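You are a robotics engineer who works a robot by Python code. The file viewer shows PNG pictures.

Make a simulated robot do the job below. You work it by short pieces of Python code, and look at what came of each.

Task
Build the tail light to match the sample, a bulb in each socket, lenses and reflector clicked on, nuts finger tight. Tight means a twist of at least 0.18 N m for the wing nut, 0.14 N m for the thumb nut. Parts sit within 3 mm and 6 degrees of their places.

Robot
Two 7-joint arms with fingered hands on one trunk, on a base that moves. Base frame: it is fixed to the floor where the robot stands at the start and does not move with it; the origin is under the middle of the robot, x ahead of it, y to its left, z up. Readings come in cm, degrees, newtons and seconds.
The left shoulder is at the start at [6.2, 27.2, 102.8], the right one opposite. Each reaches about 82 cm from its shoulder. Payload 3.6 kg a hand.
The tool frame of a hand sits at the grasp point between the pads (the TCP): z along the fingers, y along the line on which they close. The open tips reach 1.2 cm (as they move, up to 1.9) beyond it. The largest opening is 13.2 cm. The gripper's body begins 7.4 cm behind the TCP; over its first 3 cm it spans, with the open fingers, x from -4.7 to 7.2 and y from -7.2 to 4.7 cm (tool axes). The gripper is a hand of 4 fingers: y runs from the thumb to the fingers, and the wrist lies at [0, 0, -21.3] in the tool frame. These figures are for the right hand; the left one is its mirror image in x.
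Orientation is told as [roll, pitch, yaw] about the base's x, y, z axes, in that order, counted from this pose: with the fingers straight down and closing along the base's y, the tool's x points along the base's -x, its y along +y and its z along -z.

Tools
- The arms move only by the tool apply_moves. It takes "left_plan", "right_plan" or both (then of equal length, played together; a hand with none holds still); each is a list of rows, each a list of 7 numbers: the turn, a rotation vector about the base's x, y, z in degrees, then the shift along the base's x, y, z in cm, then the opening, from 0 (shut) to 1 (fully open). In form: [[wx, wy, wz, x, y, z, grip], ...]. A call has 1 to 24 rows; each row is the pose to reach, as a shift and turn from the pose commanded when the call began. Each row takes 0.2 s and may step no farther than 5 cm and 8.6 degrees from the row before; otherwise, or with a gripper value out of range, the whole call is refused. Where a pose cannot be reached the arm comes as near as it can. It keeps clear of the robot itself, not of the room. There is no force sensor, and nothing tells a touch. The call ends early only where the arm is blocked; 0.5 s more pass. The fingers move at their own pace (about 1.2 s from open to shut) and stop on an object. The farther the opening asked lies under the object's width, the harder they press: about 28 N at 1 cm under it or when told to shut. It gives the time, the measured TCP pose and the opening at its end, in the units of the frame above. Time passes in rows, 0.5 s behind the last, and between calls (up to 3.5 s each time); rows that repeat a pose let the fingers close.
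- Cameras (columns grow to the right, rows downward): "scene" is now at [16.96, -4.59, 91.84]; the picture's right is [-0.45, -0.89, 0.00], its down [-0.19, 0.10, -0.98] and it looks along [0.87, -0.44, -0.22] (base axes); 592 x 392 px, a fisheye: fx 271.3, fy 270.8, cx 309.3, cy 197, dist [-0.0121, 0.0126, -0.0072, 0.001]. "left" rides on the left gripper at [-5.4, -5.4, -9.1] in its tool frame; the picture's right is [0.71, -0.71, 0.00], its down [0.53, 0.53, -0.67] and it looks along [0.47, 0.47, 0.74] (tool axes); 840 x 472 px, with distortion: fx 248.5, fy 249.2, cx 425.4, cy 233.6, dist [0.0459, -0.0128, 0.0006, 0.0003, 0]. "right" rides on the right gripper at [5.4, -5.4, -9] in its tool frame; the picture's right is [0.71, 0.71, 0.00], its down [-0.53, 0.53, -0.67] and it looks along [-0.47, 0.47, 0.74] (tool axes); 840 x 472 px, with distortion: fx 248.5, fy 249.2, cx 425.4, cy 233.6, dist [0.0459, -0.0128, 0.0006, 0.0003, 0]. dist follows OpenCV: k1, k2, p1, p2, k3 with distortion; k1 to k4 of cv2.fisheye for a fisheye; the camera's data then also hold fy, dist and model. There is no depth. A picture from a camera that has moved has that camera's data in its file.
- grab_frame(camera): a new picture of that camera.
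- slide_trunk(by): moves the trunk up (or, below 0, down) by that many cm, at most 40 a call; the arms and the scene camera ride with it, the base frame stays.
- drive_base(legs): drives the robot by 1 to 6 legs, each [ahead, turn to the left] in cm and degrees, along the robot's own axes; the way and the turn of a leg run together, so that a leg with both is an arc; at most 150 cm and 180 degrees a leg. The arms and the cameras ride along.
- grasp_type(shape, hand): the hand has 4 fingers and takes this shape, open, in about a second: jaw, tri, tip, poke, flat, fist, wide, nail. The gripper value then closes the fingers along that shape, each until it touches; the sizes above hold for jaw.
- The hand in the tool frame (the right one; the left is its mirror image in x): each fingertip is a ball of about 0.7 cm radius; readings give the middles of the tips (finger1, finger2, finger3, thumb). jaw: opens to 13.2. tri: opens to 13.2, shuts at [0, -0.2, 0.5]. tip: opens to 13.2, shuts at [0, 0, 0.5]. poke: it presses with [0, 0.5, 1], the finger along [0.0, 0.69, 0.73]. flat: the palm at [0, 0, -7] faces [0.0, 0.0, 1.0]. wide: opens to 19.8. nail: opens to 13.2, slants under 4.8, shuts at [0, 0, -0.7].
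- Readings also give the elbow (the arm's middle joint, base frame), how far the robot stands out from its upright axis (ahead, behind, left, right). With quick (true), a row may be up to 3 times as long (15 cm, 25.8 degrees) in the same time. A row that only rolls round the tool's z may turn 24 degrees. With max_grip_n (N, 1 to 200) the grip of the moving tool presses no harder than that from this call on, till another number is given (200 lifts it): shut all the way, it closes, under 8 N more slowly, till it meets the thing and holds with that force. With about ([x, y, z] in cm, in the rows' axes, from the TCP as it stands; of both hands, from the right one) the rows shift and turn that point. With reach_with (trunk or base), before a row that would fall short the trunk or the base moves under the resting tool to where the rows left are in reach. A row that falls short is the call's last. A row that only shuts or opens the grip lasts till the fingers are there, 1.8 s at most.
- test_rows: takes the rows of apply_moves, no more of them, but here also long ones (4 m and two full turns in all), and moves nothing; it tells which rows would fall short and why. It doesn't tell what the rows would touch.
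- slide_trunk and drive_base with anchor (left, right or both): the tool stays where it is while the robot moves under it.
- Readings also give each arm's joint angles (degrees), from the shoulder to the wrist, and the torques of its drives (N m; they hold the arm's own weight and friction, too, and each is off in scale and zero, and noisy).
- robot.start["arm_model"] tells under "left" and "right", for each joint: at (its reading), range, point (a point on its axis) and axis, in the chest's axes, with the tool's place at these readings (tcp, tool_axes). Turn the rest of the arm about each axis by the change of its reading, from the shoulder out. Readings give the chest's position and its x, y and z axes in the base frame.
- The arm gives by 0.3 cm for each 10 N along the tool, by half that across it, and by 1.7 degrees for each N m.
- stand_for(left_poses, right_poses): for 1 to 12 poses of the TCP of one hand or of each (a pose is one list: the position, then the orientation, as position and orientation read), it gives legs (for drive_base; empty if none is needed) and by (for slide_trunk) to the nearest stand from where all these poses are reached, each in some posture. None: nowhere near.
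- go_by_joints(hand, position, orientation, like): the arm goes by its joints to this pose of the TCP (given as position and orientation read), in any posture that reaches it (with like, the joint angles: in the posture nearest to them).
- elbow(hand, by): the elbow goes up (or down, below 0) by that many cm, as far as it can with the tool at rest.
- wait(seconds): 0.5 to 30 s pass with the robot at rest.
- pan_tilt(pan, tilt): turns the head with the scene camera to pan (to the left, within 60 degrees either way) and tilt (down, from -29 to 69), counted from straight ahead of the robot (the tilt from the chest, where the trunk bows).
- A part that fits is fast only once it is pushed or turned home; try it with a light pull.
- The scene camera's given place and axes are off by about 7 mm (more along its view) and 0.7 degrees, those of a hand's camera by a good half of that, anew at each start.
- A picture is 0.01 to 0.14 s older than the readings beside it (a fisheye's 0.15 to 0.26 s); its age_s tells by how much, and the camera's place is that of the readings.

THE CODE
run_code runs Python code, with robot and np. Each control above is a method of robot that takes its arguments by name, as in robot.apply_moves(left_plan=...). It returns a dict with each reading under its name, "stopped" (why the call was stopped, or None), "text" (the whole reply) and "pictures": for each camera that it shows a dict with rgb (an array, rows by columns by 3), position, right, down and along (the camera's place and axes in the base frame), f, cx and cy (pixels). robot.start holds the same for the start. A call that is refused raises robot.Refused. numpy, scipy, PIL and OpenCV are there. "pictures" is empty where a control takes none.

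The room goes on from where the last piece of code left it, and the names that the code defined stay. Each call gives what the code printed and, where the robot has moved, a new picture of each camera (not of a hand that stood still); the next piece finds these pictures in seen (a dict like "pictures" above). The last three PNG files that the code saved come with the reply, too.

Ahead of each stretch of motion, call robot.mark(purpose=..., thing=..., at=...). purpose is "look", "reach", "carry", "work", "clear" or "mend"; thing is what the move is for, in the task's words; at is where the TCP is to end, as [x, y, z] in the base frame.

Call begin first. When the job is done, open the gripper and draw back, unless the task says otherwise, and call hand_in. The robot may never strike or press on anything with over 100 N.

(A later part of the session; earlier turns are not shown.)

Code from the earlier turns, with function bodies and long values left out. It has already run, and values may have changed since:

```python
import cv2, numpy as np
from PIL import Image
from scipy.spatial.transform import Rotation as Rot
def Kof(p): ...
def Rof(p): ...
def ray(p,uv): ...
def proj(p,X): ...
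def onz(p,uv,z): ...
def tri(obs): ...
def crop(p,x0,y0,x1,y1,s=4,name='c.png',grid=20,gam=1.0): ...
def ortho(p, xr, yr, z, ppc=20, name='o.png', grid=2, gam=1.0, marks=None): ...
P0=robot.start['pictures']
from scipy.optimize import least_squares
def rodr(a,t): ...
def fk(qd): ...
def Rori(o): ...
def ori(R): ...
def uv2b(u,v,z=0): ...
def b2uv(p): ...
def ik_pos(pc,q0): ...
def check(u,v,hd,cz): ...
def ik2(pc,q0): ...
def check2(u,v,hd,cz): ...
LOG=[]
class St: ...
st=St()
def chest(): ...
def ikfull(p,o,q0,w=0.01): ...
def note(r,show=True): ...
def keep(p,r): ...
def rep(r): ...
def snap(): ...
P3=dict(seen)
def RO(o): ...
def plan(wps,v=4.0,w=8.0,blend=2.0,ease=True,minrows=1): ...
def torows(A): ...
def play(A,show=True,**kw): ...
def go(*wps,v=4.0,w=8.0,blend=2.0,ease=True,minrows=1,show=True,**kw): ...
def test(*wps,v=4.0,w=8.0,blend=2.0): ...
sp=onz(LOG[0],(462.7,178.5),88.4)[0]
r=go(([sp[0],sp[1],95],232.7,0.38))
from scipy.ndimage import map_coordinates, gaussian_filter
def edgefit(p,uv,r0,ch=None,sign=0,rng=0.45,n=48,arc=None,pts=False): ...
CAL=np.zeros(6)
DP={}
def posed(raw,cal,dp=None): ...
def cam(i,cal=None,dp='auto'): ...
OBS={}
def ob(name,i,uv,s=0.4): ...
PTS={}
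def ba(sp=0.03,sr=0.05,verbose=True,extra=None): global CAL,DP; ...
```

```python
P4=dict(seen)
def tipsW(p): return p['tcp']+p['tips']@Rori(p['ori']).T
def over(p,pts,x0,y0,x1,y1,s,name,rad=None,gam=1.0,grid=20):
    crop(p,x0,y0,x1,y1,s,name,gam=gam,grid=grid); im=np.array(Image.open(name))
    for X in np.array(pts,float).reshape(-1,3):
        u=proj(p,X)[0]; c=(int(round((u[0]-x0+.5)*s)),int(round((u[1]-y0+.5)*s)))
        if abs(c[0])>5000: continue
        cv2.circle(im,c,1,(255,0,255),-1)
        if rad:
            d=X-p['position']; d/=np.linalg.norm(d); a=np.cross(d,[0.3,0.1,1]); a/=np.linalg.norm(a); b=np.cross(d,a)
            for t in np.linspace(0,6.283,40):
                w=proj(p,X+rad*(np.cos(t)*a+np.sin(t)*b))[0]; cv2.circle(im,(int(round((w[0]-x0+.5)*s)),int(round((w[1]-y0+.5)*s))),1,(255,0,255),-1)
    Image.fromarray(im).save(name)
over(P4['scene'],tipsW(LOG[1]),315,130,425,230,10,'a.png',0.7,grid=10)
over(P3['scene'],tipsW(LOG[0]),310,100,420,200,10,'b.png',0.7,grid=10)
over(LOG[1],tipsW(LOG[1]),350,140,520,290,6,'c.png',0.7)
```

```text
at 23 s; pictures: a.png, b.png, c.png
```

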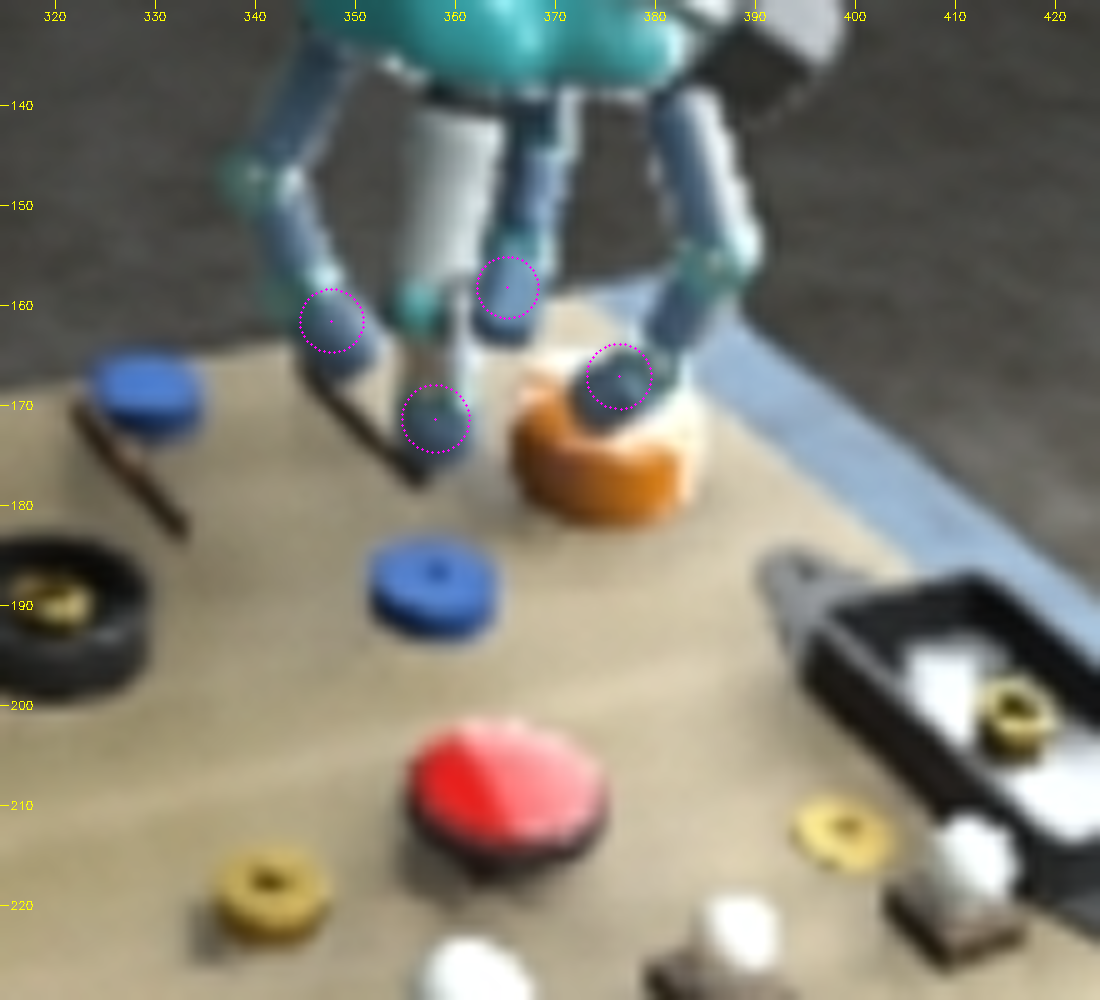

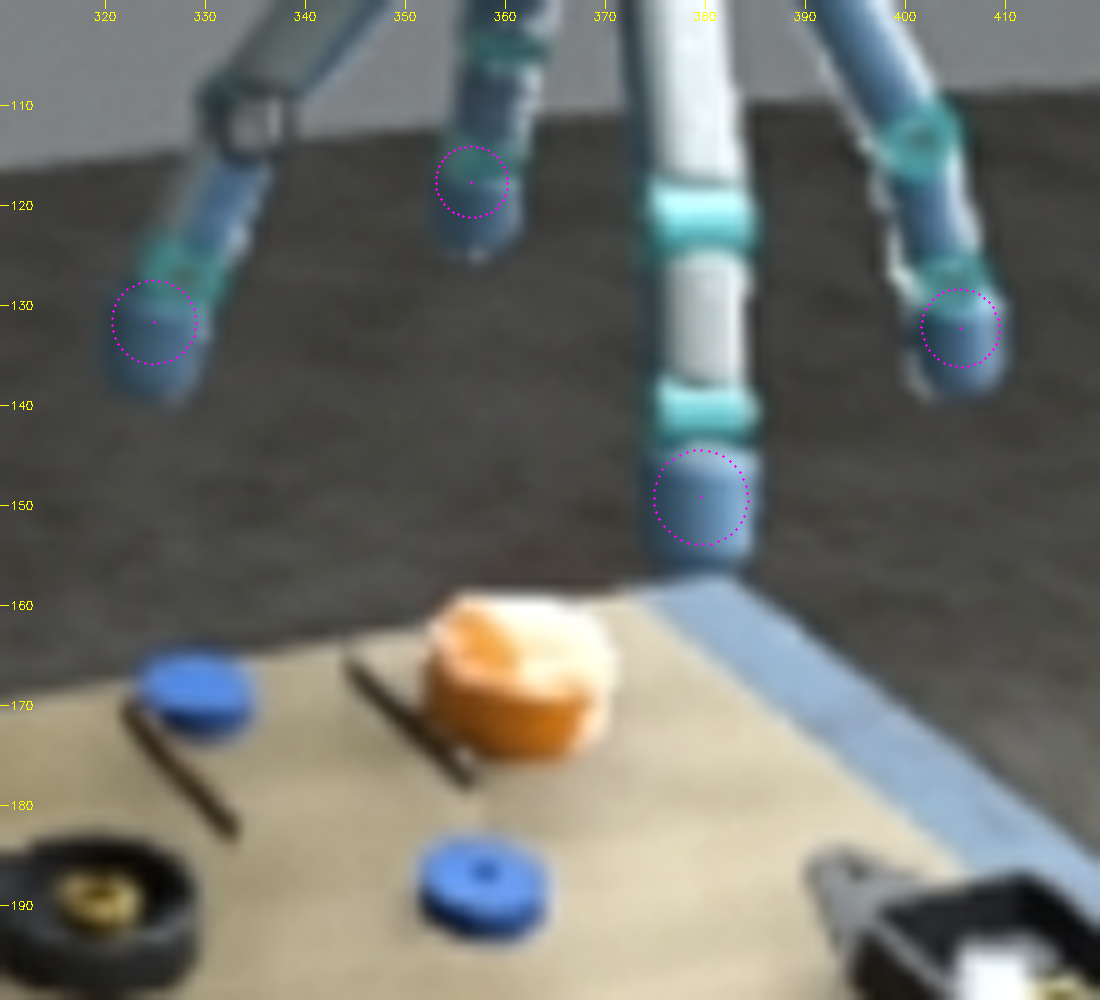

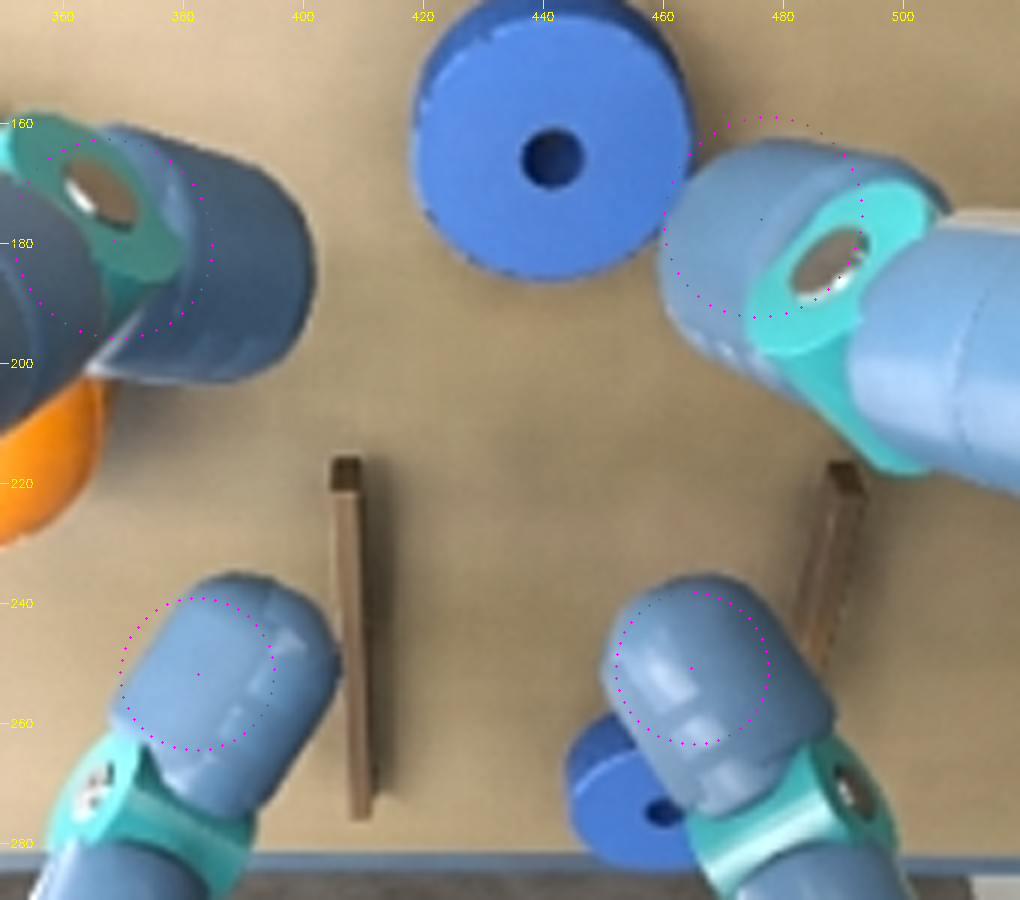

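```python
g=robot.grab_frame(camera='scene')['pictures']['scene']
print(np.abs(g['rgb'].astype(int)-P4['scene']['rgb']).max(), g['position'],g['along'],P3['scene']['position'],P3['scene']['along'])
def shifted(p,du,dv):
    q=dict(p); q['cx']=p['cx']+du; q['cy']=p['cy']+dv; return q
S3=shifted(P3['scene'],0,2.5); S4=shifted(P4['scene'],0,2.5)
for k,uv in (('sp1',(358.1,186.7)),('sp2',(329.5,167.3)),('hoF',(395,186.7)),('sBn',(333,181.5)),('sAn',(356.7,177))):
    print(k,*tri([(S3,uv)]+[(LOG[i],o[0]) for i,o in OBS[k].items()]), *tri([(S3,uv),(LOG[1],OBS[k][1][0])]))
print('lens old',*tri([(S3,(361.5,165)),(LOG[0],(488,236))]))
print('lens new',*tri([(S4,(375.5,171)),(LOG[1],(331,200))]))
crop(g,315,130,425,230,10,'a.png',grid=10)
crop(LOG[1],150,0,450,300,4,'b.png')
```

```text
5 [ 33.55 -22.32 121.78] [ 0.8  -0.19 -0.57] [ 33.55 -22.3  121.78] [ 0.8  -0.19 -0.57]
sp1 [ 79.97 -44.71  90.19] [0.14, 0.2, 0.16] [ 79.91 -44.62  90.14] [0.11, 0.11]
sp2 [ 89.99 -41.19  90.22] [0.12, 0.2, 0.12] [ 89.85 -41.12  90.22] [0.06, 0.06]
hoF [ 79.18 -53.92  89.31] [0.12, 0.31, 0.32] [ 79.12 -53.77  89.24] [0.18, 0.18]
sBn [ 83.99 -40.18  89.77] [0.13, 0.12, 0.14] [ 84.02 -40.12  89.72] [0.12, 0.12]
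sAn [ 84.85 -46.38  89.67] [0.14, 0.14, 0.14] [ 84.78 -46.32  89.66] [0.12, 0.12]
lens old [ 88.15 -49.05  90.8 ] [0.05, 0.05]
lens new [ 82.4  -50.49  91.9 ] [0.44, 0.44]
at 23 s; pictures: a.png, b.png
```

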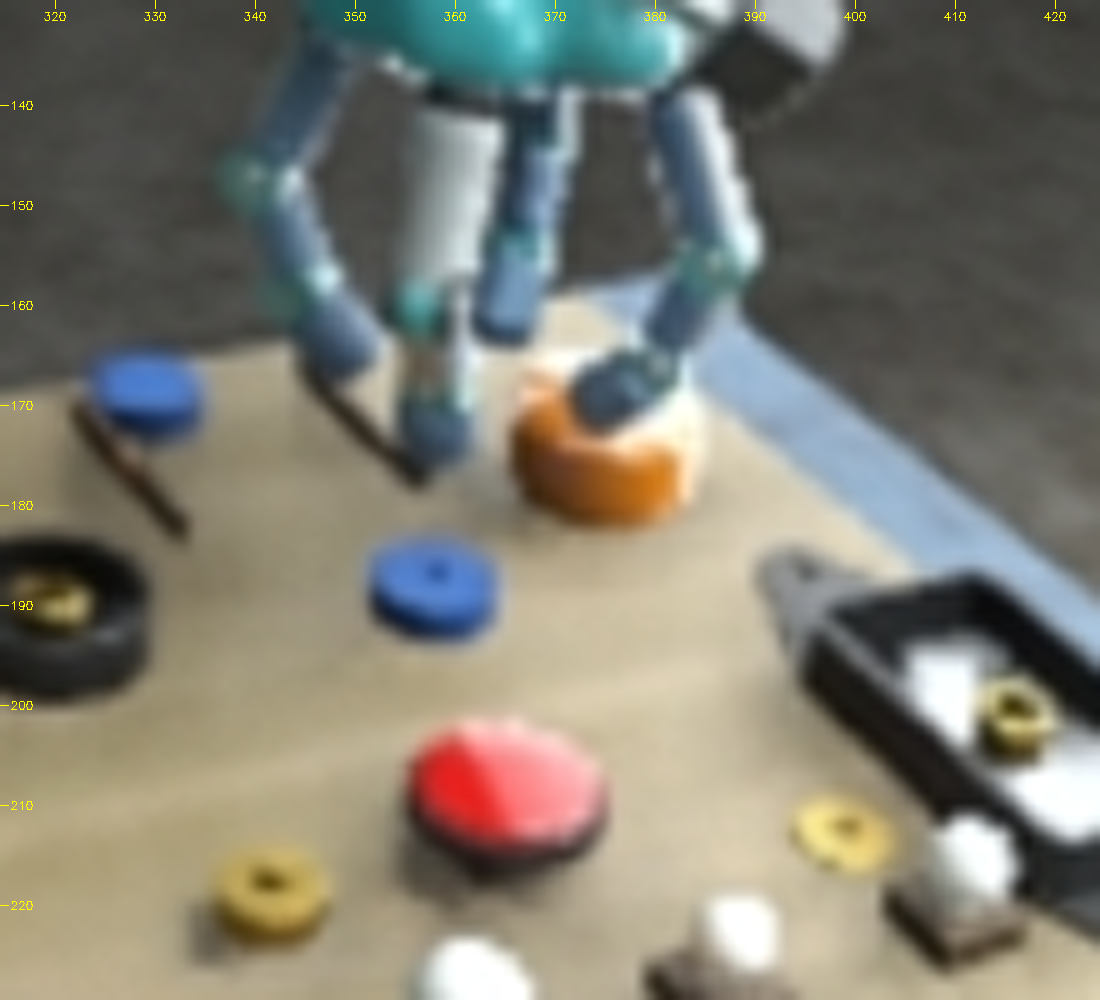

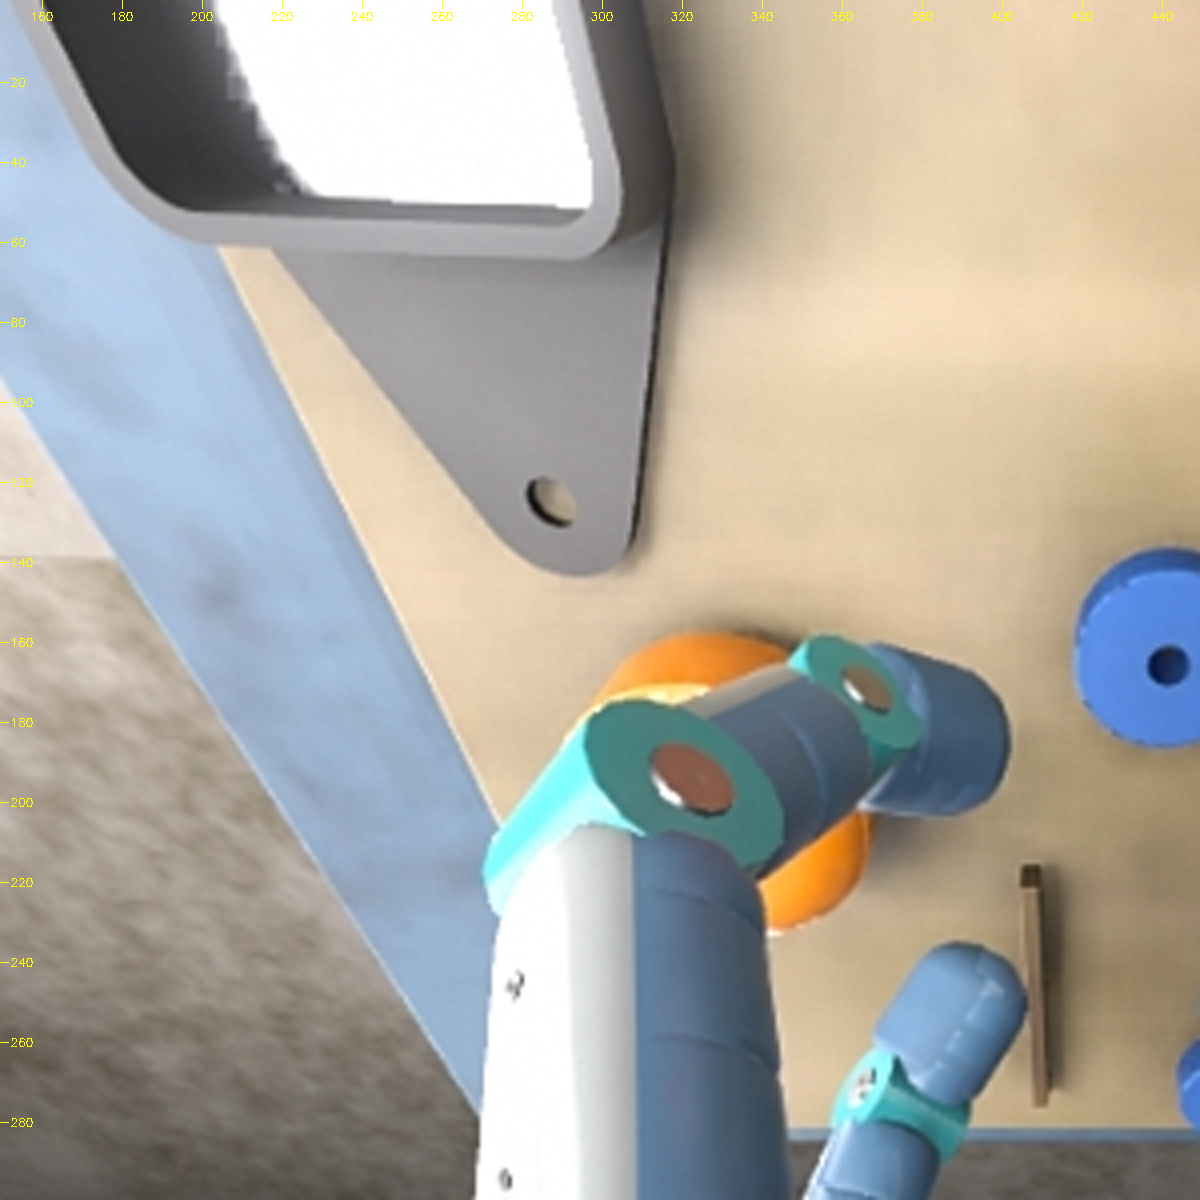

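```python
r=robot.grasp_type(shape='nail',hand='left'); st.g=1.0; note(r); print(r['left_fingertips'])
r=go(([79.9,-44.7,95],None,0.30),minrows=5); print(r['left_fingertips']); snap()
```

```text
t 24.3 pos [80.76, -45.47, 95.01] ori [-0.2, 0.0, -127.2] open 12.39 | cmd [ 80.88 -45.52  95.  ] [  0.    0.  232.7] g 1.0 | q [40.3, 61.3, -48.1, 74.5, 74.0, -78.2, 53.1] tq [9.82, 10.49, 8.03, 2.11, 0.03, 0.03, -0.03] | img 1 
[[-8.92, 0.02, -0.4], [-0.02, 7.18, 0.52], [8.98, -0.05, -0.44], [-0.04, -7.06, 0.49]]
t 25.9 pos [79.86, -44.73, 94.97] ori [-0.2, 0.0, -127.2] open 6.14 | cmd [ 79.9 -44.7  95. ] [  0.    0.  232.7] g 0.3 | q [38.9, 62.5, -47.9, 78.3, 73.7, -78.2, 55.5] tq [9.59, 9.84, 8.12, 1.86, 0.07, 0.05, -0.04] | img 1 
[[-9.61, -0.04, -0.85], [-0.03, 3.06, -0.53], [9.59, 0.03, -0.85], [0.04, -4.2, 0.39]]
at 26 s; pictures: scene, left
```

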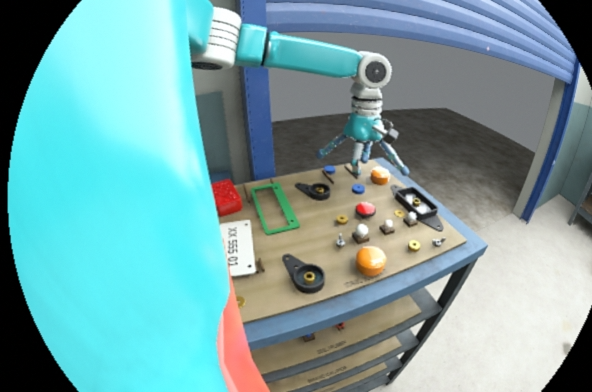

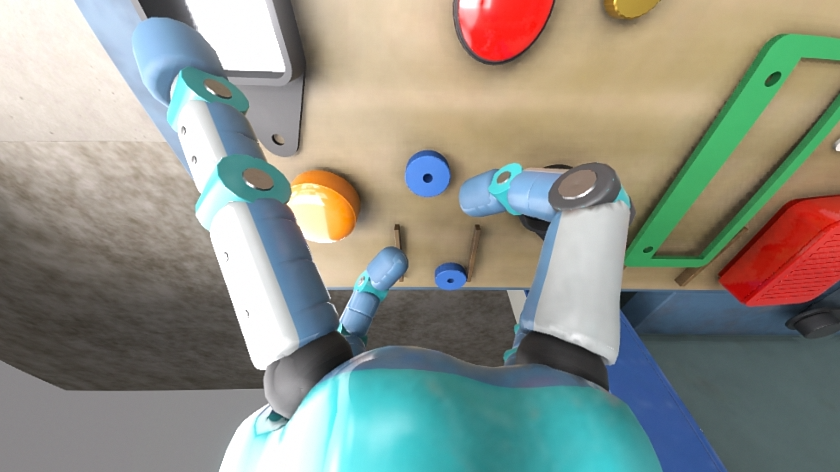

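```python
g=robot.grab_frame(camera='left'); print([k for k in g]); print(g['text'])
r=robot.wait(seconds=0.5); note(r); print(r['left_fingertips']); snap()
crop(LOG[-1],260,110,560,330,4,'a.png')
g=robot.grab_frame(camera='scene')['pictures']['scene']; P5={'scene':g}
crop(g,305,120,435,230,9,'b.png',grid=10)
```

```text
['stopped', 'text', 'taken', 'pictures']
taken
t 26.9 pos [79.86, -44.74, 94.97] ori [-0.2, 0.0, -127.2] open 3.9 | cmd [ 79.9 -44.7  95. ] [  0.    0.  232.7] g 0.3 | q [38.9, 62.5, -47.9, 78.3, 73.7, -78.2, 55.5] tq [9.51, 10.45, 8.16, 2.23, 0.03, 0.07, -0.03] | img 2 
[[-9.29, 0.07, -0.58], [0.06, 2.56, -0.67], [9.61, 0.03, -0.97], [-0.04, -2.7, -0.76]]
at 27 s; pictures: scene, left, a.png, b.png
```

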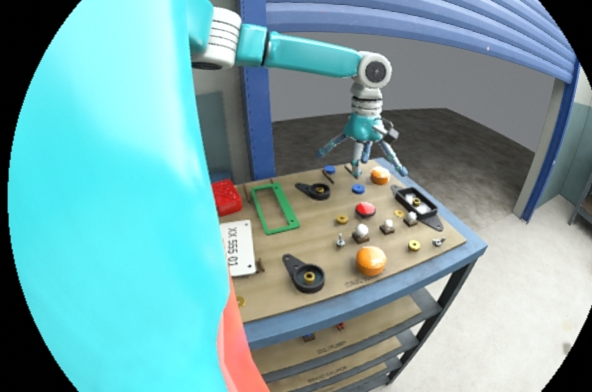

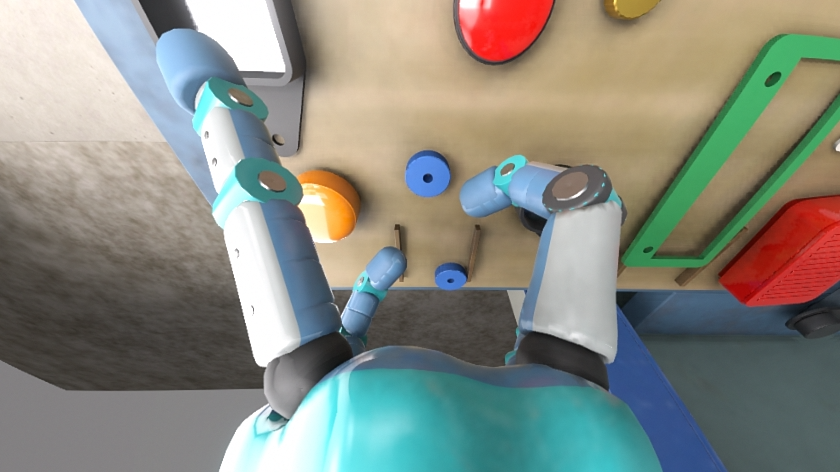

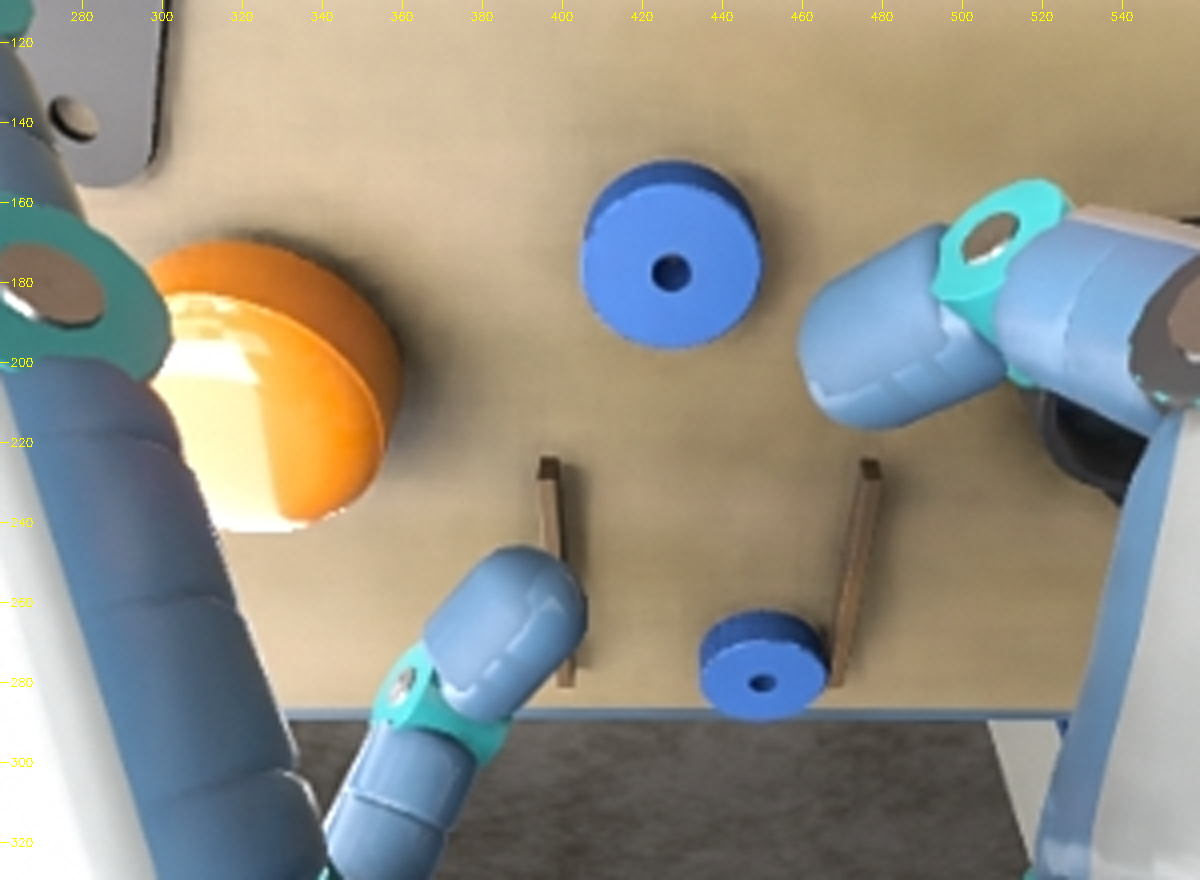

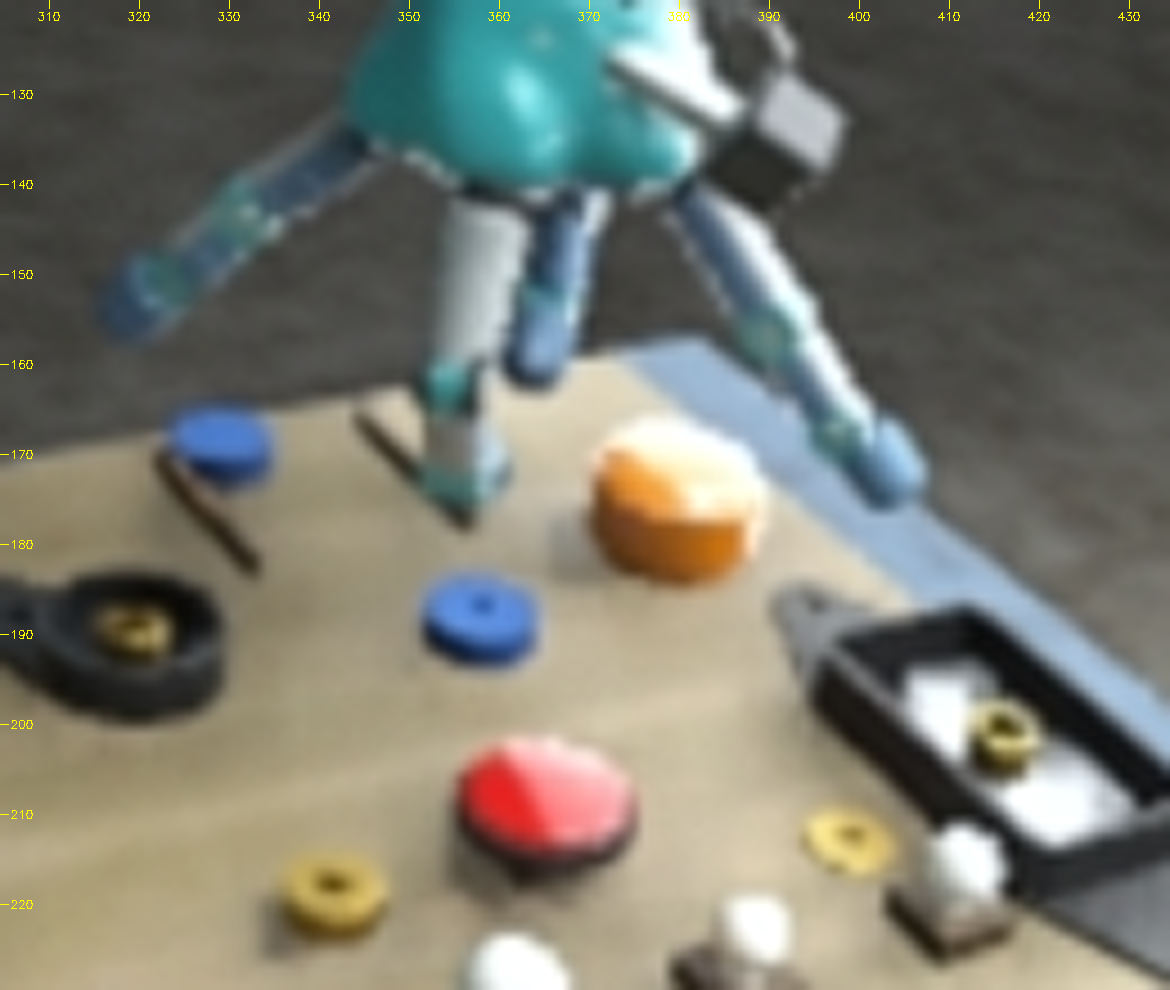

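```python
r=robot.grasp_type(shape='jaw',hand='left'); st.g=1.0; note(r,False)
r=go((None,None,0.31)); print(r['left_fingertips'])
r=go(([79.9,-44.7,91.4],None,None),v=1.5); print(r['left_fingertips']); snap()
crop(LOG[-1],260,110,560,330,4,'a.png')
```

```text
t 30.1 pos [79.86, -44.73, 94.97] ori [-0.2, 0.0, -127.2] open 4.02 | cmd [ 79.9 -44.7  95. ] [  0.    0.  232.7] g 0.31 | q [38.9, 62.5, -47.9, 78.3, 73.7, -78.2, 55.5] tq [9.53, 10.43, 8.26, 2.21, 0.03, 0.05, -0.02] | img 3 
[[-2.4, 0.04, 0.42], [-0.03, 2.27, 0.44], [2.41, 0.02, 0.33], [0.06, -2.57, 0.51]]
t 31.4 pos [79.97, -44.79, 91.39] ori [-0.2, 0.0, -127.2] open 4.15 | cmd [ 79.9 -44.7  91.4] [  0.    0.  232.7] g 0.31 | q [37.5, 58.9, -49.0, 73.5, 71.6, -74.7, 53.5] tq [9.18, 9.72, 7.7, 2.06, -0.06, 0.14, -0.08] | img 3 
[[-2.72, -0.05, 0.54], [0.05, 2.74, 0.53], [2.69, 0.05, 0.53], [0.05, -2.67, 0.46]]
at 31 s; pictures: scene, left, a.png
```

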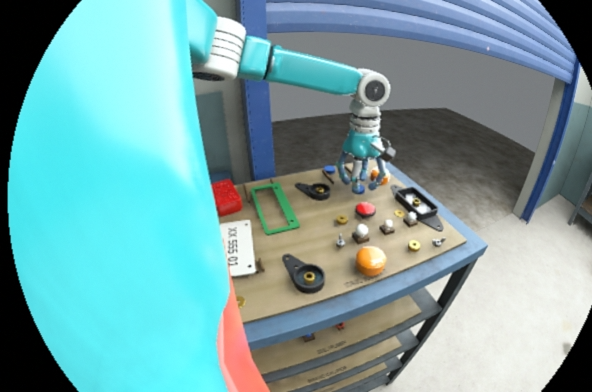

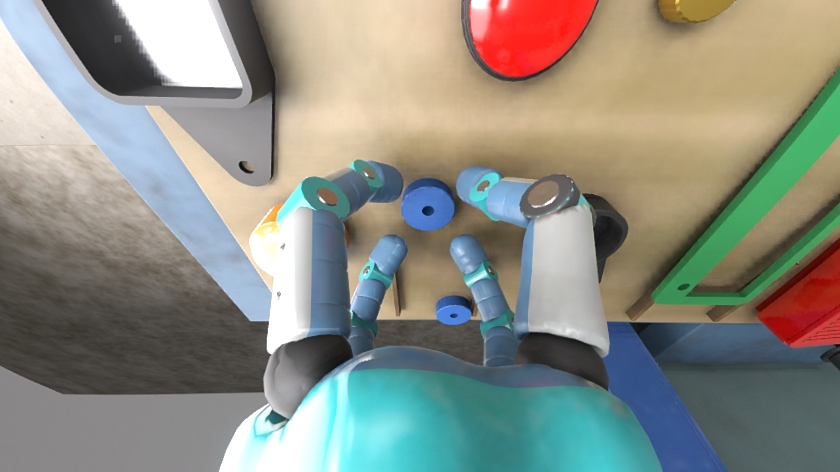

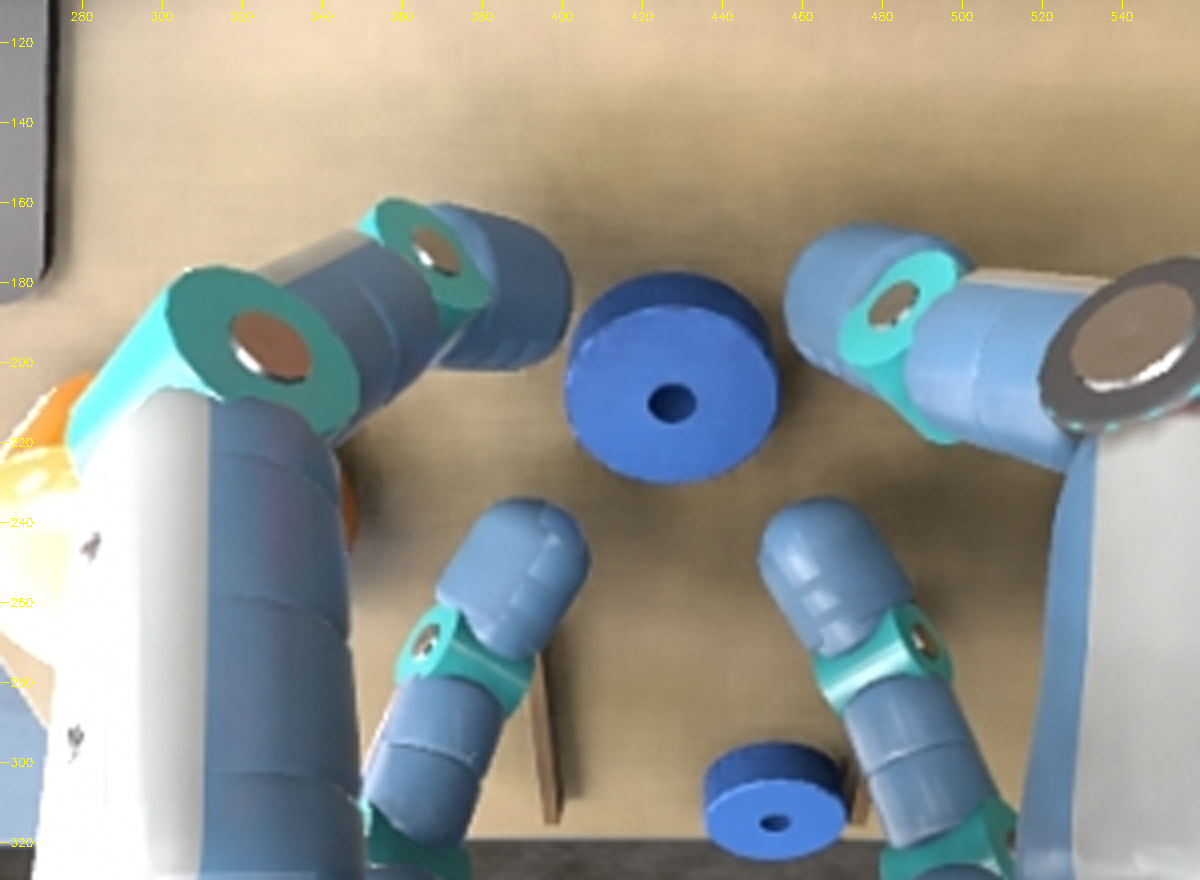

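```python
def circfit(c,X,rad,ch=None,sign=0,srch=2.5,arc=(0,360),n=48,fitr=True,N=None,it=3,dbg=False):
    """fit a horizontal circle (centre near X, radius rad) to image edges; returns centre in its plane, radius, rms px"""
    im=c['rgb'].astype(float); im=im.mean(2) if ch is None else im@np.array(ch,float)
    X=np.array(X,float); e1,e2=np.array([1.,0,0]),np.array([0,1.,0])
    if N is not None:
        N=np.array(N,float)/np.linalg.norm(N); e1=e1-N*(N@e1); e1/=np.linalg.norm(e1); e2=np.cross(N,e1)
    arcs=[arc] if np.isscalar(arc[0]) else arc
    A=np.concatenate([np.radians(np.linspace(a[0],a[1],max(6,int(n*(a[1]-a[0])/360)),endpoint=False)) for a in arcs])
    D=np.outer(np.cos(A),e1)+np.outer(np.sin(A),e2); Tn=np.outer(-np.sin(A),e1)+np.outer(np.cos(A),e2)
    for k in range(it):
        P=X+rad*D; u=proj(c,P); tt=proj(c,P+1e-3*Tn)-u; nn=np.c_[tt[:,1],-tt[:,0]]; nn/=np.linalg.norm(nn,axis=1,keepdims=True)
        nn*=np.sign(((proj(c,P+1e-3*D)-u)*nn).sum(1))[:,None]
        t=np.arange(-srch,srch+.01,0.1); v=map_coordinates(im,[u[:,1,None]+t*nn[:,1,None],u[:,0,None]+t*nn[:,0,None]],order=3,prefilter=False,mode='nearest')
        g=np.gradient(v,axis=1); g=np.abs(g) if sign==0 else g*sign; j=g.argmax(1); W=g.max(1); W=np.sqrt(np.clip(W/np.median(W),0.02,1.5)); Q=u+t[j][:,None]*nn
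        f=lambda x:W*((proj(c,X+x[0]*e1+x[1]*e2+(rad+(x[2] if fitr else 0))*D)-Q)*nn).sum(1)
        r=least_squares(f,np.zeros(3),loss='cauchy',f_scale=0.4); X=X+r.x[0]*e1+r.x[1]*e2; rad+=r.x[2] if fitr else 0; srch=max(1.2,srch*0.6)
    return (X,rad,float(np.median(np.abs(r.fun))))+((Q,) if dbg else ())
def track(name,i,rad,uv=None,z=None,s=0.25,**k):
    c=cam(i); X=PTS[name].copy() if name in PTS else np.array([0,0,z],float)
    if z is not None: X[2]=z
    if uv is not None: X=onz(c,uv,X[2])[0]
    X,r_,e=circfit(c,X,rad,**k); u=proj(c,X)[0]; ob(name,i,u,s); PTS.setdefault(name,X); print(name,i%len(LOG),u.round(2),X.round(2),'r %.3f e %.2f'%(r_,e)); return X
for i,uv in ((0,(462.8,178.7)),(1,(441.7,166)),(3,(427.3,177.7)),(4,(427.5,210.2))): track('sp1',i,0.3,uv,sign=1)
for i,uv in ((0,(546.5,201.2)),(1,(460.3,275)),(3,(450.2,280.2)),(4,(453.2,315.3))): track('sp2',i,0.3,uv,sign=1,srch=1.5)
for i,uv in ((1,(287.4,125)),(3,(278,139.3)),(4,(246,167))): track('hoF',i,0.33,uv,z=89.5,s=0.5)
OBS['hoF'].pop(0)
for i,uv in ((0,(658.5,34.2)),(1,(666.7,242)),(3,(648,249.5)),(4,(684,287))): track('frF',i,0.3,uv,sign=1)
for i,uv in ((1,(804,61)),(3,(773,79))): track('frN',i,0.3,uv,z=89.7,sign=1)
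ob('sAn',3,(396.7,229),.7); ob('sAf',3,(401,281),.7); ob('sAf',4,(397.7,315.3),.7); ob('sBn',3,(477.3,229),.7)
ba()
```

```text
sp1 0 [462.84 178.82] [ 79.73 -44.72  90.26] r 0.291 e 0.08
sp1 1 [441.66 166.05] [ 79.73 -44.72  90.26] r 0.312 e 0.01
sp1 3 [427.41 177.92] [ 79.83 -44.83  90.26] r 0.310 e 0.01
sp1 4 [427.61 210.49] [ 79.44 -44.81  90.26] r 0.301 e 0.09
sp2 0 [546.8  201.21] [ 89.94 -41.21  90.05] r 0.276 e 0.20
sp2 1 [460.37 275.11] [ 89.85 -41.2   90.05] r 0.286 e 0.20
sp2 3 [450.26 280.4 ] [ 89.94 -41.31  90.05] r 0.302 e 0.01
sp2 4 [453.34 315.38] [ 89.28 -41.38  90.05] r 0.289 e 0.08
hoF 1 [287.63 125.21] [ 78.89 -53.64  89.5 ] r 0.333 e 0.09
hoF 3 [278.06 139.44] [ 79.01 -53.74  89.5 ] r 0.331 e 0.05
hoF 4 [246.07 166.91] [ 78.68 -53.48  89.5 ] r 0.314 e 0.11
frF 0 [658.51  34.3 ] [ 83.71 -26.81  90.11] r 0.338 e 0.08
frF 1 [666.67 242.05] [ 83.72 -26.8   90.11] r 0.334 e 0.10
frF 3 [647.61 249.4 ] [ 83.84 -27.    90.11] r 0.330 e 0.10
frF 4 [683.21 286.55] [ 83.37 -27.41  90.11] r 0.325 e 0.18
frN 1 [804.16  61.03] [ 72.52 -28.64  89.7 ] r 0.322 e 0.11
frN 3 [772.43  79.02] [ 72.63 -28.85  89.7 ] r 0.322 e 0.20
CAL [-0.28 -0.28 -0.29 -0.34 -0.16 -0.04] sd [0.13 0.31 0.34 0.22 0.33 0.35] cost 23.1
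sp1       [ 79.95 -44.83  89.36] uv [ 73.23 -55.14] sd [0.1  0.07 0.48] [(0, 0.2), (1, 0.2), (3, 0.1), (4, 0.1)]
sp2       [ 90.46 -41.15  89.32] uv [ 84.13 -52.9 ] sd [0.17 0.1  0.47] [(0, 0.1), (1, 0.1), (3, 0.1), (4, 0.1)]
hoF       [ 79.02 -54.23  88.65] uv [ 71.04 -64.33] sd [0.17 0.18 0.51] [(1, 0.3), (3, 0.1), (4, 0.2)]
frF       [ 83.87 -26.38  89.68] uv [ 79.58 -37.38] sd [0.12 0.12 0.45] [(0, 0.0), (1, 0.1), (3, 0.2), (4, 0.1)]
frC       [ 84.7  -25.53  89.74] uv [ 80.51 -36.65] sd [0.14 0.14 0.46] [(0, 0.1), (1, 0.1)]
sAn       [ 85.16 -46.6   88.73] uv [ 78.15 -57.59] sd [0.23 0.1  0.54] [(0, 0.8), (1, 0.1), (3, 0.4)]
sAf       [ 91.37 -45.78  89.12] uv [ 84.41 -57.61] sd [0.26 0.12 0.5 ] [(0, 1.2), (1, 0.4), (3, 0.3), (4, 0.0)]
sBn       [ 84.18 -40.14  88.95] uv [ 78.04 -51.06] sd [0.15 0.1  0.49] [(0, 1.2), (1, 0.8), (3, 0.4)]
frN       [ 72.28 -28.04  89.08] uv [ 67.87 -37.47] sd [0.12 0.43 0.57] [(1, 0.1), (3, 0.1)]
{0: [-0.0, 0.0, 0.01, -0.0, 0.01, -0.0], 1: [0.04, -0.07, -0.05, 0.1, 0.01, 0.0], 3: [-0.09, 0.04, -0.02, -0.03, -0.08, -0.02], 4: [0.02, 0.01, 0.08, -0.04, 0.04, 0.01]}
at 31 s; pictures: none, as the robot has not moved
```

```python
for p in LOG:
    Rt=Rori(p['ori']); print(p['t'],p['tcp'],p['ori'],p['raw']['position'],(Rt.T@(p['position']-p['tcp'])).round(3).tolist(), (Rof(p)@Rt).round(4).tolist())
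for P,k in ((P0,robot.start),):
    p=P['left']; Rt=Rori(k['left_orientation']); print((Rt.T@(p['position']-k['left_position'])).round(3).tolist(), (Rof(p)@Rt).round(4).tolist())
for i in range(3):
    g=robot.grab_frame(camera='left')['pictures']['left']; print(g['position'].tolist(),g['along'].tolist(),g['age_s'])
print(robot.test_rows(left_plan=[[0,0,0,0,0,0,0.31]]))
```

```text
20.8 [ 72.93 -41.94 105.95] [  0.1  -0.1 170.8] [ 68.46 -35.84 115.18] [-5.404, -5.291, -9.23] [[0.7075, -0.7066, 0.0001], [0.5261, 0.5267, -0.6676], [0.4716, 0.4724, 0.7445]]
23.1 [ 80.84 -45.54  95.  ] [  -0.1    0.1 -127.1] [ 73.17 -46.5  104.18] [-5.376, -5.554, -9.18] [[0.7095, -0.7048, -0.0005], [0.5256, 0.5295, -0.6658], [0.4694, 0.472, 0.7462]]
25.9 [ 79.86 -44.73  94.97] [  -0.2    0.  -127.2] [ 72.34 -45.87 104.15] [-5.455, -5.333, -9.161] [[0.708, -0.7062, -0.0001], [0.5243, 0.5258, -0.6698], [0.4732, 0.4742, 0.7425]]
26.9 [ 79.86 -44.74  94.97] [  -0.2    0.  -127.2] [ 72.34 -45.88 104.15] [-5.455, -5.333, -9.161] [[0.708, -0.7062, -0.0], [0.5244, 0.5258, -0.6697], [0.473, 0.4742, 0.7426]]
31.4 [ 79.97 -44.79  91.39] [  -0.2    0.  -127.2] [ 72.23 -45.81 100.42] [-5.492, -5.58, -9.011] [[0.7075, -0.7067, 0.0002], [0.5261, 0.5267, -0.6677], [0.4718, 0.4726, 0.7445]]
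[-5.224, -5.407, -8.99] [[0.7073, -0.7069, 0.0018], [0.5266, 0.5252, -0.6684], [0.4716, 0.4737, 0.7437]]
[72.23, -45.81, 100.42] [0.6596, 0.0917, -0.7461] 0.089
[72.23, -45.81, 100.42] [0.6596, 0.0917, -0.7461] 0.089
[72.23, -45.81, 100.42] [0.6596, 0.0917, -0.7461] 0.089
{'stopped': None, 'text': 'every row is in reach\nleft fingertips at the last pose, as now bent (base frame): [[78.3, -46.8, 90.9], [82.0, -46.3, 90.9], [81.5, -42.6, 90.9], [77.8, -43.1, 90.9]]', 'every row is in reach': '', 'left fingertips at the last pose, as now bent (base frame)': [[78.3, -46.8, 90.9], [82.0, -46.3, 90.9], [81.5, -42.6, 90.9], [77.8, -43.1, 90.9]], 'pictures': {}}
at 31 s; pictures: scene
```

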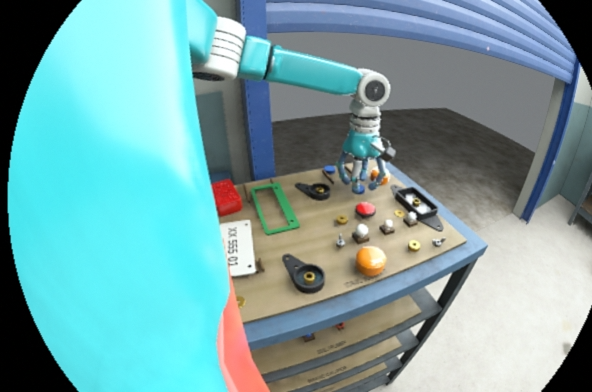

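```python
a48=np.radians(48); s2=np.sqrt(.5)
MR=np.array([[s2,-s2,0],[np.sin(a48)*s2,np.sin(a48)*s2,-np.cos(a48)],[np.cos(a48)*s2,np.cos(a48)*s2,np.sin(a48)]]); MP=np.array([-5.4,-5.4,-9.1])
for p,c in zip(LOG,([73,-42,106],[80.88,-45.52,95],[79.9,-44.7,95],[79.9,-44.7,95],[79.9,-44.7,91.4])): p['cmd']=np.array(c,float)
def fuse(p):
    g=p.setdefault('given',p['raw']); Rc=np.array([g['right'],g['down'],g['along']],float)
    Rt=Rot.from_matrix([Rc.T@MR,Rori(p['ori'])]).mean().as_matrix()
    tc=g['position']-Rt@MP; m=0.7*p['tcp']+0.3*tc
    wc=np.where(np.abs(m-p['cmd'])<0.15,0.4,0.0)
    p['T']=(1-wc)*m+wc*p['cmd']; p['R']=Rt
    A=MR@Rt.T; p['raw']={'position':p['T']+Rt@MP,'right':A[0],'down':A[1],'along':A[2]}
for p in LOG: fuse(p)
def keep(p,r):
    p=dict(p); p['tcp']=np.array(r['left_position'],float); p['ori']=np.array(r['left_orientation'],float); p['tips']=np.array(r['left_fingertips']); p['t']=r['time_s']; p['open']=r['left_opening']; p['raw']={k:np.array(p[k]) for k in('position','right','down','along')}
    p['cmd']=st.p.copy(); p['cmdo']=st.o.copy(); fuse(p); LOG.append(p); print('img',len(LOG)-1); return p
ba(0.04,0.07)
```

```text
CAL [-0.15 -0.27 -0.24 -0.23 -0.03 -0.01] sd [0.13 0.31 0.33 0.23 0.33 0.34] cost 7.2
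sp1       [ 80.01 -44.73  89.54] uv [ 73.29 -55.05] sd [0.11 0.08 0.47] [(0, 0.2), (1, 0.1), (3, 0.1), (4, 0.0)]
sp2       [ 90.39 -41.09  89.51] uv [ 84.07 -52.83] sd [0.16 0.11 0.46] [(0, 0.2), (1, 0.1), (3, 0.2), (4, 0.1)]
hoF       [ 79.08 -53.99  88.86] uv [ 71.13 -64.1 ] sd [0.17 0.18 0.5 ] [(1, 0.0), (3, 0.1), (4, 0.1)]
frF       [ 83.9  -26.47  89.79] uv [ 79.6  -37.47] sd [0.12 0.12 0.45] [(0, 0.1), (1, 0.1), (3, 0.1), (4, 0.0)]
frC       [ 84.72 -25.63  89.85] uv [ 80.53 -36.75] sd [0.14 0.14 0.45] [(0, 0.1), (1, 0.1)]
sAn       [ 85.14 -46.48  88.94] uv [ 78.14 -57.47] sd [0.23 0.11 0.52] [(0, 0.7), (1, 0.1), (3, 0.3)]
sAf       [ 91.28 -45.66  89.33] uv [ 84.34 -57.48] sd [0.26 0.12 0.49] [(0, 1.1), (1, 0.4), (3, 0.2), (4, 0.0)]
sBn       [ 84.19 -40.1   89.1 ] uv [ 78.06 -51.02] sd [0.15 0.1  0.48] [(0, 1.1), (1, 0.9), (3, 0.3)]
frN       [ 72.44 -27.91  88.98] uv [ 68.05 -37.36] sd [0.12 0.43 0.56] [(1, 0.0), (3, 0.0)]
{0: [0.0, 0.0, 0.0, -0.01, 0.01, 0.01], 1: [0.01, -0.0, -0.05, 0.03, -0.02, 0.0], 3: [-0.0, -0.01, 0.01, 0.0, -0.01, -0.01], 4: [-0.01, 0.01, 0.03, -0.02, 0.02, -0.01]}
at 31 s; pictures: none, as the robot has not moved
```

```python
r=go(([79.95,-44.75,90.2],None,None),v=0.6); print(r['left_fingertips']); snap(); track('sp1',-1,0.3,sign=1,srch=4); track('sp2',-1,0.3,sign=1,srch=3)
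crop(LOG[-1],330,130,530,300,6,'a.png')
```

```text
t 32.5 pos [80.01, -44.82, 90.17] ori [-0.2, 0.0, -127.2] open 4.15 | cmd [ 79.95 -44.75  90.2 ] [  0.    0.  232.7] g 0.31 | q [37.2, 57.6, -49.3, 71.4, 71.0, -73.6, 52.6] tq [9.3, 10.02, 7.55, 2.3, -0.01, 0.09, -0.04] | img 4 
[[-2.72, -0.05, 0.54], [0.05, 2.74, 0.53], [2.69, 0.05, 0.53], [0.05, -2.67, 0.46]]
img 5
sp1 5 [428.7  223.09] [ 79.98 -44.75  89.54] r 0.329 e 0.05
sp2 5 [455.36 328.85] [ 90.39 -41.1   89.51] r 0.313 e 0.09
at 33 s; pictures: scene, left, a.png
```

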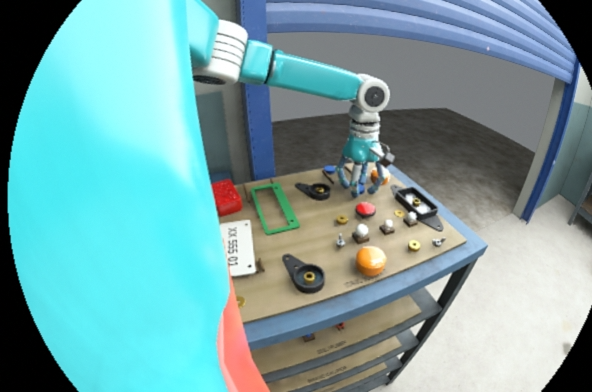

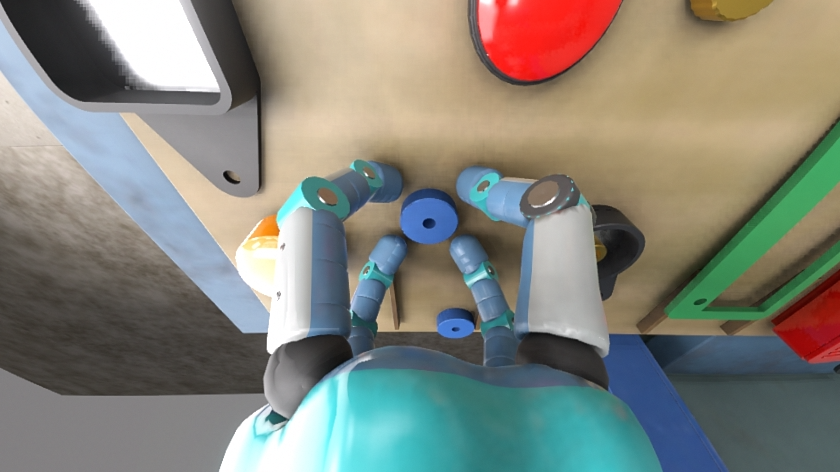

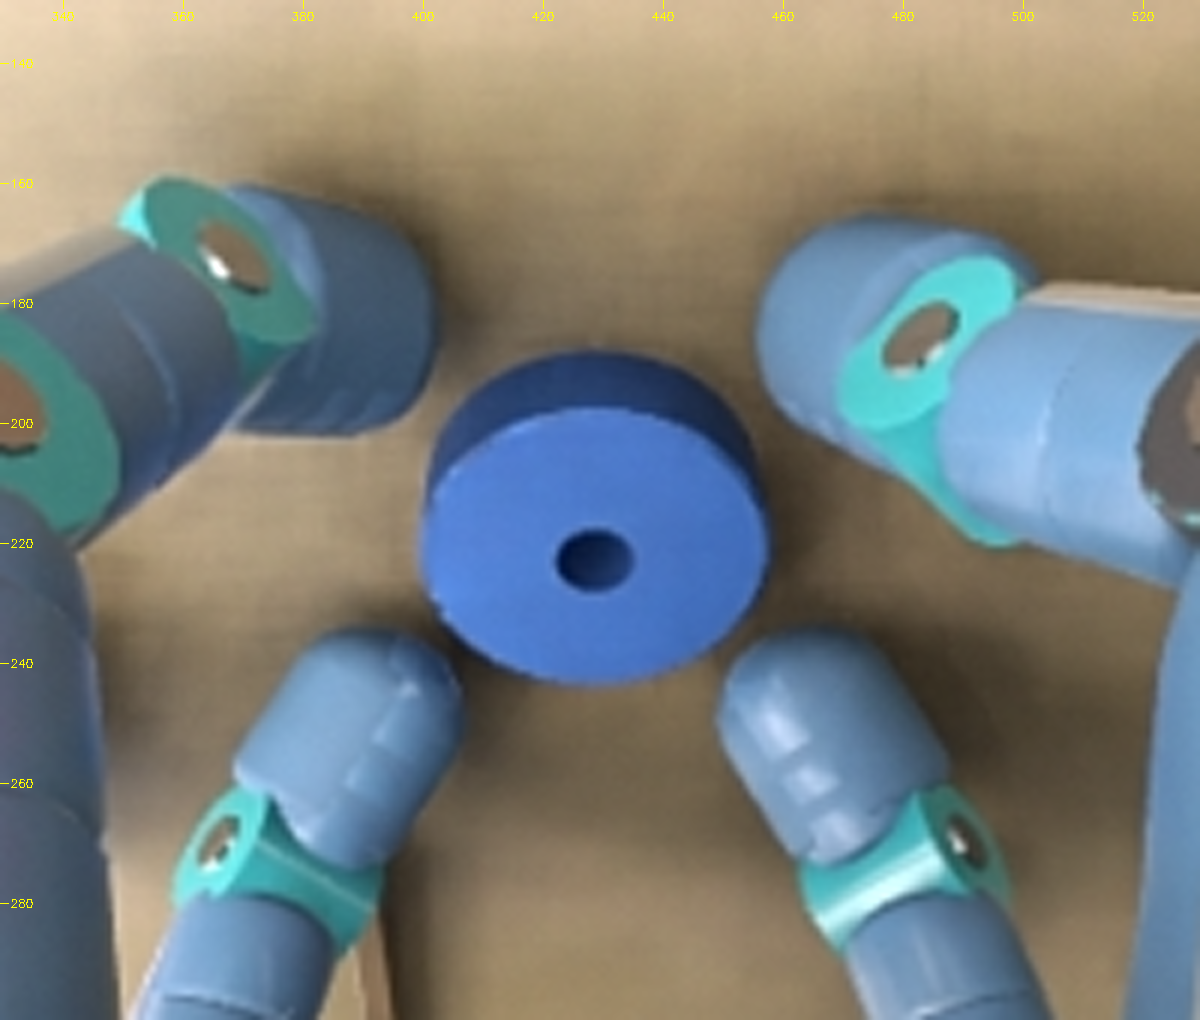

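```python
def fdiff(i,j,box=(340,150,520,300)):
    a=LOG[i]['rgb'][box[1]:box[3],box[0]:box[2]]; b=LOG[j]['rgb'][box[1]:box[3],box[0]:box[2]]
    im=np.dstack([a.mean(2),b.mean(2),b.mean(2)]).astype(np.uint8); Image.fromarray(cv2.resize(im,None,fx=6,fy=6,interpolation=cv2.INTER_CUBIC)).save('d.png')
r=go(([79.98,-44.75,89.85],None,None),v=0.4); print(r['left_fingertips']); snap(); track('sp1',-1,0.3,sign=1,srch=4); track('sp2',-1,0.3,sign=1,srch=3); fdiff(-2,-1)
```

```text
t 33.0 pos [79.84, -44.78, 90.09] ori [-0.1, -0.1, -127.2] open 4.14 | cmd [ 79.98 -44.75  89.85] [  0.    0.  232.7] g 0.31 | q [37.1, 57.4, -49.3, 71.1, 71.0, -73.3, 52.4] tq [8.54, 9.42, 6.53, 1.3, -0.18, 0.15, -0.08] | img 5 
[[-2.72, -0.05, 0.54], [0.05, 2.74, 0.53], [2.69, 0.05, 0.53], [0.05, -2.67, 0.46]]
img 6
sp1 6 [428.09 225.1 ] [ 79.95 -44.75  89.54] r 0.325 e 0.07
sp2 6 [455.3  330.68] [ 90.37 -41.09  89.51] r 0.311 e 0.11
at 33 s; pictures: scene, d.png
```

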